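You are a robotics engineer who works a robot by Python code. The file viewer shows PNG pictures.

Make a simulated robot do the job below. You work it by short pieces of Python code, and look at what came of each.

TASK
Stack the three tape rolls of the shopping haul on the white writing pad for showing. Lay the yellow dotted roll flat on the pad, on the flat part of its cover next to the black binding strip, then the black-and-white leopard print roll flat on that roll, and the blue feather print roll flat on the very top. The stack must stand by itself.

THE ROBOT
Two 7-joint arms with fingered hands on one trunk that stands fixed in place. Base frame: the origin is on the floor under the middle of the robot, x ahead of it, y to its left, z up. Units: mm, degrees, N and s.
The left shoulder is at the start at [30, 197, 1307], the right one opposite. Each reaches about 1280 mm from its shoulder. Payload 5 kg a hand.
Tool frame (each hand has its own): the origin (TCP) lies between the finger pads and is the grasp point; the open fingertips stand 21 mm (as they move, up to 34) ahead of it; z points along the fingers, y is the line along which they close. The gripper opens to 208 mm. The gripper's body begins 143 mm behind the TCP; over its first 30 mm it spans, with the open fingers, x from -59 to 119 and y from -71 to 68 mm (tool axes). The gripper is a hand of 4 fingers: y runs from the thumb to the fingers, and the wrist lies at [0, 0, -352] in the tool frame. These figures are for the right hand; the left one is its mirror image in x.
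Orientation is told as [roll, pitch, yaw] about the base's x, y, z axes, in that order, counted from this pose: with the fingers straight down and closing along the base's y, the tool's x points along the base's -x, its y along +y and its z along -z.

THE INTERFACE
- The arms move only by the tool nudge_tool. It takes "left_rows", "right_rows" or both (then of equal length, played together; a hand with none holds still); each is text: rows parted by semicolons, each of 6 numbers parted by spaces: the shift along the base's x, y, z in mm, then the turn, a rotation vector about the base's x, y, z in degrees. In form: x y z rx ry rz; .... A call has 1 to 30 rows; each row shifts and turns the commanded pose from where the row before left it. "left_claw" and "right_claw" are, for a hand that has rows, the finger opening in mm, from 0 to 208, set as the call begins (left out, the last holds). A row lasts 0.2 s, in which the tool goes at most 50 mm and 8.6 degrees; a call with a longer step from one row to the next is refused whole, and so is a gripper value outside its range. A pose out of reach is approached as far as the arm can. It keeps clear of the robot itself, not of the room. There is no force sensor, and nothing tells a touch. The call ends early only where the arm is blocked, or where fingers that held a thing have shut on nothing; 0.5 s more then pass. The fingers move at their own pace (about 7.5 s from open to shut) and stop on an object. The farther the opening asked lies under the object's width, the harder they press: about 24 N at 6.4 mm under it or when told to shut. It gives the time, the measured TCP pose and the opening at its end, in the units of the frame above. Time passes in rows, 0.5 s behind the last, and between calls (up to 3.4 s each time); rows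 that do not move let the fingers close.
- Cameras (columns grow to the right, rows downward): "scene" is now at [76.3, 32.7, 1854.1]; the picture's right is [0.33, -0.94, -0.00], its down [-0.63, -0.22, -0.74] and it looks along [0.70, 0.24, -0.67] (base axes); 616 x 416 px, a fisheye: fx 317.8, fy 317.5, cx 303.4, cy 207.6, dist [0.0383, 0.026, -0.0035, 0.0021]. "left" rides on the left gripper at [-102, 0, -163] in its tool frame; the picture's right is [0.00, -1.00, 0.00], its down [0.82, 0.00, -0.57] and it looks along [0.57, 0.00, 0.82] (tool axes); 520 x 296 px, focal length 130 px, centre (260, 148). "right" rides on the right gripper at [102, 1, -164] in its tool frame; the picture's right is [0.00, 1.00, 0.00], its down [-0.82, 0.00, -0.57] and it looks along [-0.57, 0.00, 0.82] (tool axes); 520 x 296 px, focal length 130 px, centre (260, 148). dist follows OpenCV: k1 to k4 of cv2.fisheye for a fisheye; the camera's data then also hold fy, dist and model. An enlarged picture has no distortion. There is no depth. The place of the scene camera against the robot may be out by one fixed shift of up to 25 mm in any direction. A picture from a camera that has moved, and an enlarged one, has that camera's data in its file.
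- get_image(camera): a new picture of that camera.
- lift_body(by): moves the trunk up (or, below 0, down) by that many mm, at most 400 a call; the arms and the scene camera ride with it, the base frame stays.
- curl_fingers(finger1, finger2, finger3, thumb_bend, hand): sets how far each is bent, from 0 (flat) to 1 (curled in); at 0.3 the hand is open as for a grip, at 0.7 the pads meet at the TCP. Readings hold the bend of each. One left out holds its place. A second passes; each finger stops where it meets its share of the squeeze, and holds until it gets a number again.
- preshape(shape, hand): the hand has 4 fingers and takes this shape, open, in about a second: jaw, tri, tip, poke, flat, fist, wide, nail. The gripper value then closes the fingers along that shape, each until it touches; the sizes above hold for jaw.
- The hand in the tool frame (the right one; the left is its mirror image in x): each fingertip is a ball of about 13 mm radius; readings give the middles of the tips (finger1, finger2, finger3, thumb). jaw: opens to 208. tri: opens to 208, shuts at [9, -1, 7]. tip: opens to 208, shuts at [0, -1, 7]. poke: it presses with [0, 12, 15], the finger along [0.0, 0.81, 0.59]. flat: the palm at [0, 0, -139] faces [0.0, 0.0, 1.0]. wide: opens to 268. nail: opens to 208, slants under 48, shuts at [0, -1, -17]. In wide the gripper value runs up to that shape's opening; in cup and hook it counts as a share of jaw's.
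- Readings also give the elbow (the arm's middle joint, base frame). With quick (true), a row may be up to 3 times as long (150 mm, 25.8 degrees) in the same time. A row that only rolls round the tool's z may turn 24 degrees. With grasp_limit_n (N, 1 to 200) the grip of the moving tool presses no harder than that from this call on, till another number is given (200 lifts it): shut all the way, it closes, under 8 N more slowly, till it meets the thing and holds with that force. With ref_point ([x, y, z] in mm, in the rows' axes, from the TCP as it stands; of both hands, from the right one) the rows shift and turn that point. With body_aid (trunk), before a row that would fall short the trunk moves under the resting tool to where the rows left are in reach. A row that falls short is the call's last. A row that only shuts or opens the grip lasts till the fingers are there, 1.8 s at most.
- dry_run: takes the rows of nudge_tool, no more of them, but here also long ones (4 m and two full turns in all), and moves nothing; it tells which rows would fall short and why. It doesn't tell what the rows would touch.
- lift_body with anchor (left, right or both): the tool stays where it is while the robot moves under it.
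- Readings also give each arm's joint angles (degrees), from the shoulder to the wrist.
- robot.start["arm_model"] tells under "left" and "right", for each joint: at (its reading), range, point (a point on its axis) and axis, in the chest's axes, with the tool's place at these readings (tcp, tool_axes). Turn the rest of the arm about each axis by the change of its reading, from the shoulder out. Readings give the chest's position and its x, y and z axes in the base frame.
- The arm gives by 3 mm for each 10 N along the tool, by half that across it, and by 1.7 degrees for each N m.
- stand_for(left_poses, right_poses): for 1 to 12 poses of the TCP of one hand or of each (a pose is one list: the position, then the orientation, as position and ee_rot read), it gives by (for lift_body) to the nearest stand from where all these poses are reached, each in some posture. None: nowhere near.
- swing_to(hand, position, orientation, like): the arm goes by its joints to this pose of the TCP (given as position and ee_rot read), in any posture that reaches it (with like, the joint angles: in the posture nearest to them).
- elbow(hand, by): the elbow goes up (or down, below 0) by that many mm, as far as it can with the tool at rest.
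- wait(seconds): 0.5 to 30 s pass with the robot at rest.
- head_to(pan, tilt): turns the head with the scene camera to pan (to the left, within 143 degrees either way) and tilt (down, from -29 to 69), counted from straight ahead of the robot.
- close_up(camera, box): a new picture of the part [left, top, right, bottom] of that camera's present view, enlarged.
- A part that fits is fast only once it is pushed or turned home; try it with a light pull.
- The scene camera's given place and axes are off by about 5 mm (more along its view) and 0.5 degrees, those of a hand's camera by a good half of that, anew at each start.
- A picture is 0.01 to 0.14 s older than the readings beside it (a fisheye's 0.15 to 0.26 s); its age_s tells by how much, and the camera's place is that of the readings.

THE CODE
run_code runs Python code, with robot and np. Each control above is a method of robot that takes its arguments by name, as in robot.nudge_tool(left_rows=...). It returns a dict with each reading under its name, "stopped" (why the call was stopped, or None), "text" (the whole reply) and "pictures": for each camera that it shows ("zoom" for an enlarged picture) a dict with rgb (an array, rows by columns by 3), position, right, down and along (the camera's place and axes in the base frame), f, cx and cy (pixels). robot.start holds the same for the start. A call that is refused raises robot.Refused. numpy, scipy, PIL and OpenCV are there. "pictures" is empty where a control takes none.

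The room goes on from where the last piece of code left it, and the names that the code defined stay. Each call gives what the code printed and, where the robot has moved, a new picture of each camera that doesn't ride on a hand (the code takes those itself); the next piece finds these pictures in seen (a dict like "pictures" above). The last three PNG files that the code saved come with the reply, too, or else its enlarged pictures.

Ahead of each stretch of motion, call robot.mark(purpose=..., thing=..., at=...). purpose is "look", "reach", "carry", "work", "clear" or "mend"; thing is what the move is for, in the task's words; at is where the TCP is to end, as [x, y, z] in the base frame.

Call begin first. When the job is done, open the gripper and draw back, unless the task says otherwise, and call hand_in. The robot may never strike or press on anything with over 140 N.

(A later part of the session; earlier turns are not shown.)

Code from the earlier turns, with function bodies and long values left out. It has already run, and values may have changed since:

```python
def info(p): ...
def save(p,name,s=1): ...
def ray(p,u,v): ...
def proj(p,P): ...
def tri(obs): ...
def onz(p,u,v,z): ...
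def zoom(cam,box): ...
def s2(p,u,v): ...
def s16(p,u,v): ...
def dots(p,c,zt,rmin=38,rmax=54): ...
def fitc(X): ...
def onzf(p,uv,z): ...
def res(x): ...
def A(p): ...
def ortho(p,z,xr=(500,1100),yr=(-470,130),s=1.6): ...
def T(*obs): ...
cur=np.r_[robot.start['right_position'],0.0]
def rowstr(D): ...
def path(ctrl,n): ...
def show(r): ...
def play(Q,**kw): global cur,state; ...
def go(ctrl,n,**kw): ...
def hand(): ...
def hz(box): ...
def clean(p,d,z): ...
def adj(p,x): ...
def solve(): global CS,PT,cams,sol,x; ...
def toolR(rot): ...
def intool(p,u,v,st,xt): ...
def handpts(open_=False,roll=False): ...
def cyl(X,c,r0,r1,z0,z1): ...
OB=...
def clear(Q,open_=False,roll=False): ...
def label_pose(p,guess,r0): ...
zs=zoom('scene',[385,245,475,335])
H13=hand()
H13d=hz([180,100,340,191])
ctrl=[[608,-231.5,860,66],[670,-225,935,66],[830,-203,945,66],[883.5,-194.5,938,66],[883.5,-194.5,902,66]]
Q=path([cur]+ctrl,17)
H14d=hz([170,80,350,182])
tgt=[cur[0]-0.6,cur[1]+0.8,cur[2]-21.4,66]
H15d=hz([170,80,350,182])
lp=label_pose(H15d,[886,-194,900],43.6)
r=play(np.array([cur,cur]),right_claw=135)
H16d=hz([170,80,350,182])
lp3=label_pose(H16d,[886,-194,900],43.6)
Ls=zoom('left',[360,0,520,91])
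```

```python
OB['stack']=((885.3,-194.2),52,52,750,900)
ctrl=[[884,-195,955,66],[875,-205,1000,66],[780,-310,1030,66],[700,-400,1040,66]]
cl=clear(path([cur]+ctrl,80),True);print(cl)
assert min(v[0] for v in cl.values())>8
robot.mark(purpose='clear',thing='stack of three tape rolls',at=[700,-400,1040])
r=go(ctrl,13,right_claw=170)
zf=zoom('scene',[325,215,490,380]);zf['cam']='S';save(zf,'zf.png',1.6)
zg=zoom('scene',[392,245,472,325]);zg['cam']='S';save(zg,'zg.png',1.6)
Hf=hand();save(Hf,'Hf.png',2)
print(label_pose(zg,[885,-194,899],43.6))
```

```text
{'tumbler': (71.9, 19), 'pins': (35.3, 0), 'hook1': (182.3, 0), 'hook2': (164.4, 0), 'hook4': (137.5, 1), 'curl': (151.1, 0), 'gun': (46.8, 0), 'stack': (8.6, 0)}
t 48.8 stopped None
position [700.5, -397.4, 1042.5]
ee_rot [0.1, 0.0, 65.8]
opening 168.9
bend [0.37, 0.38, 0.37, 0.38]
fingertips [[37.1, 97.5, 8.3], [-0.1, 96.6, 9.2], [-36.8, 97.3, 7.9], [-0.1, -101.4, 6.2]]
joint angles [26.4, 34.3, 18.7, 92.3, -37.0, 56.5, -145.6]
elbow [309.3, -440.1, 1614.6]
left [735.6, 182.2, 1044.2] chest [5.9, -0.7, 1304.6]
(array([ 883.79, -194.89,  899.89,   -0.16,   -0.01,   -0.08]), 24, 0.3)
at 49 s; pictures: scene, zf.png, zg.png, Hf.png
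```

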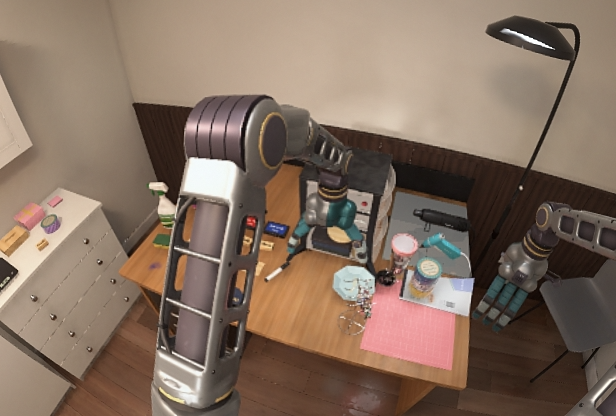

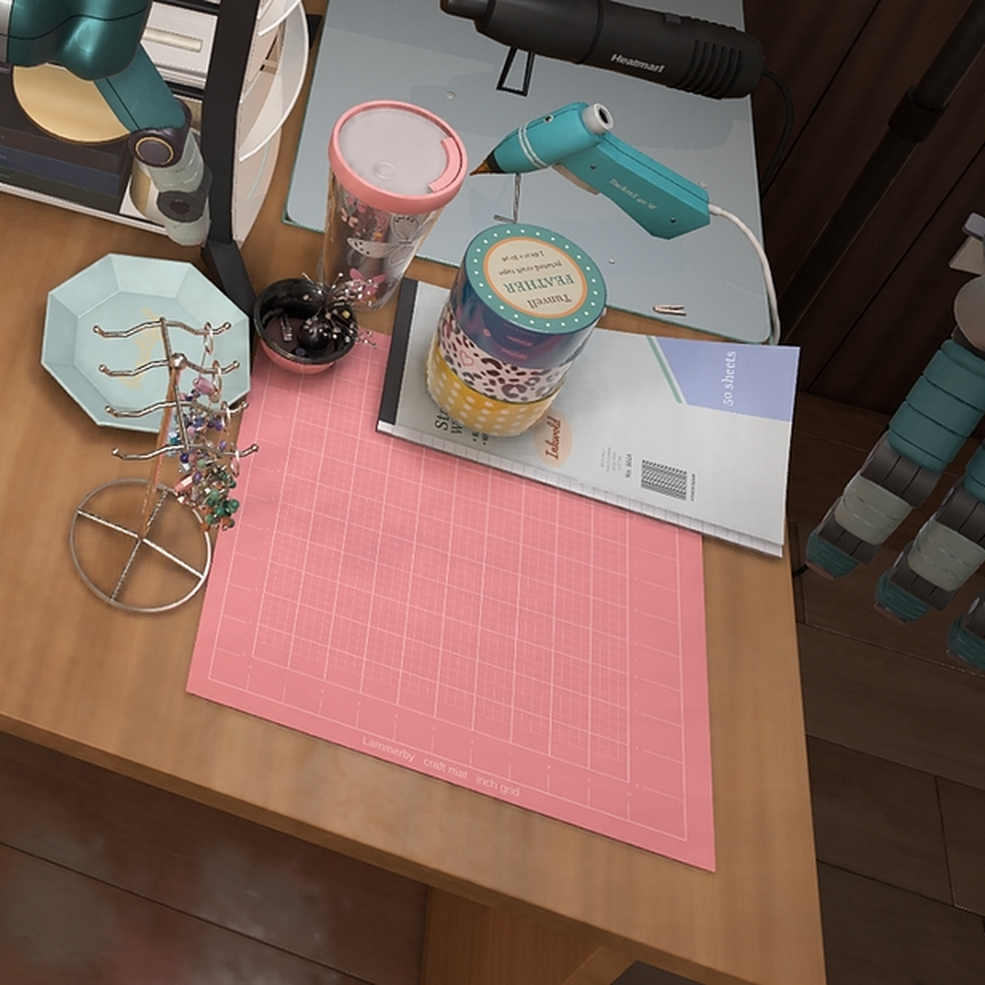

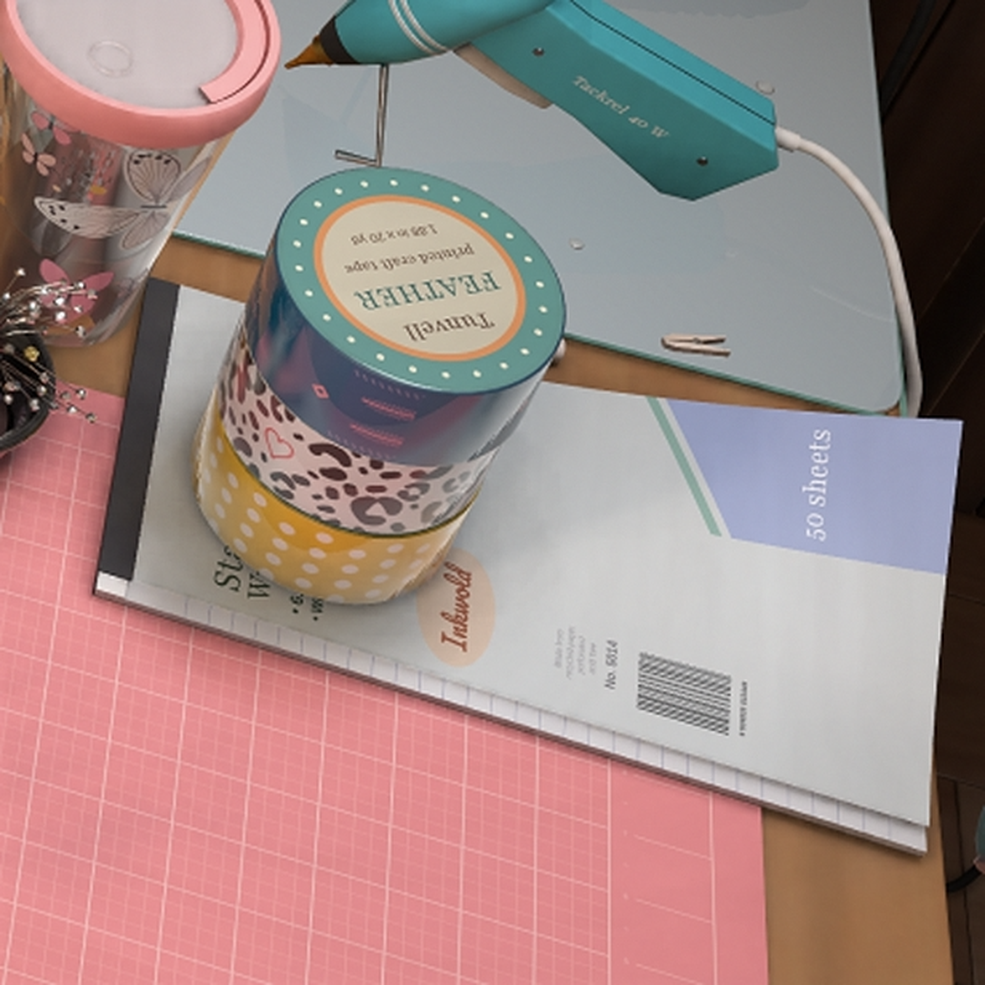

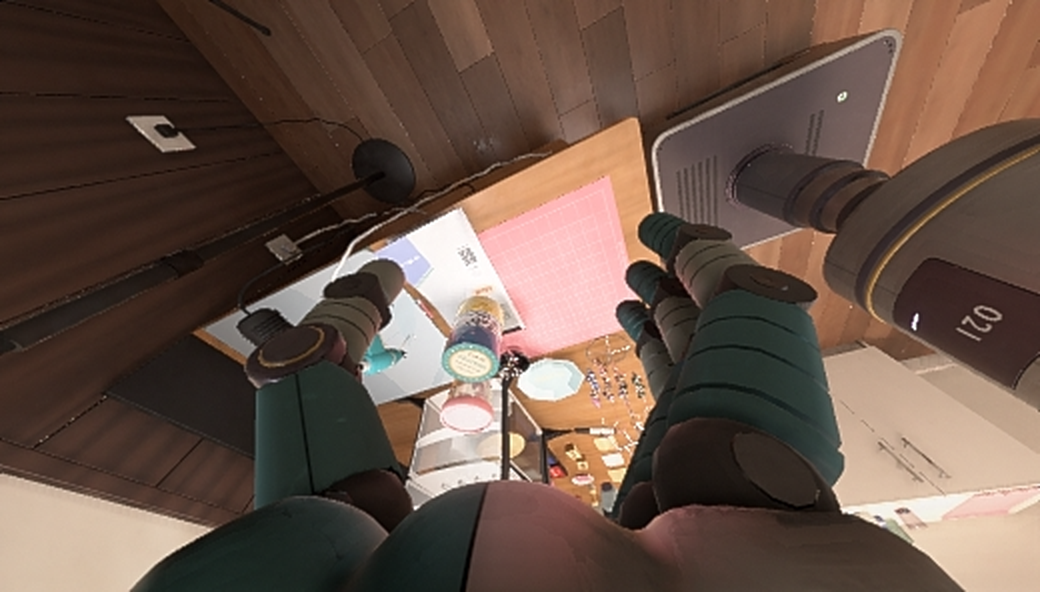

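Request:
hand_in()

```text
Handed in.
```

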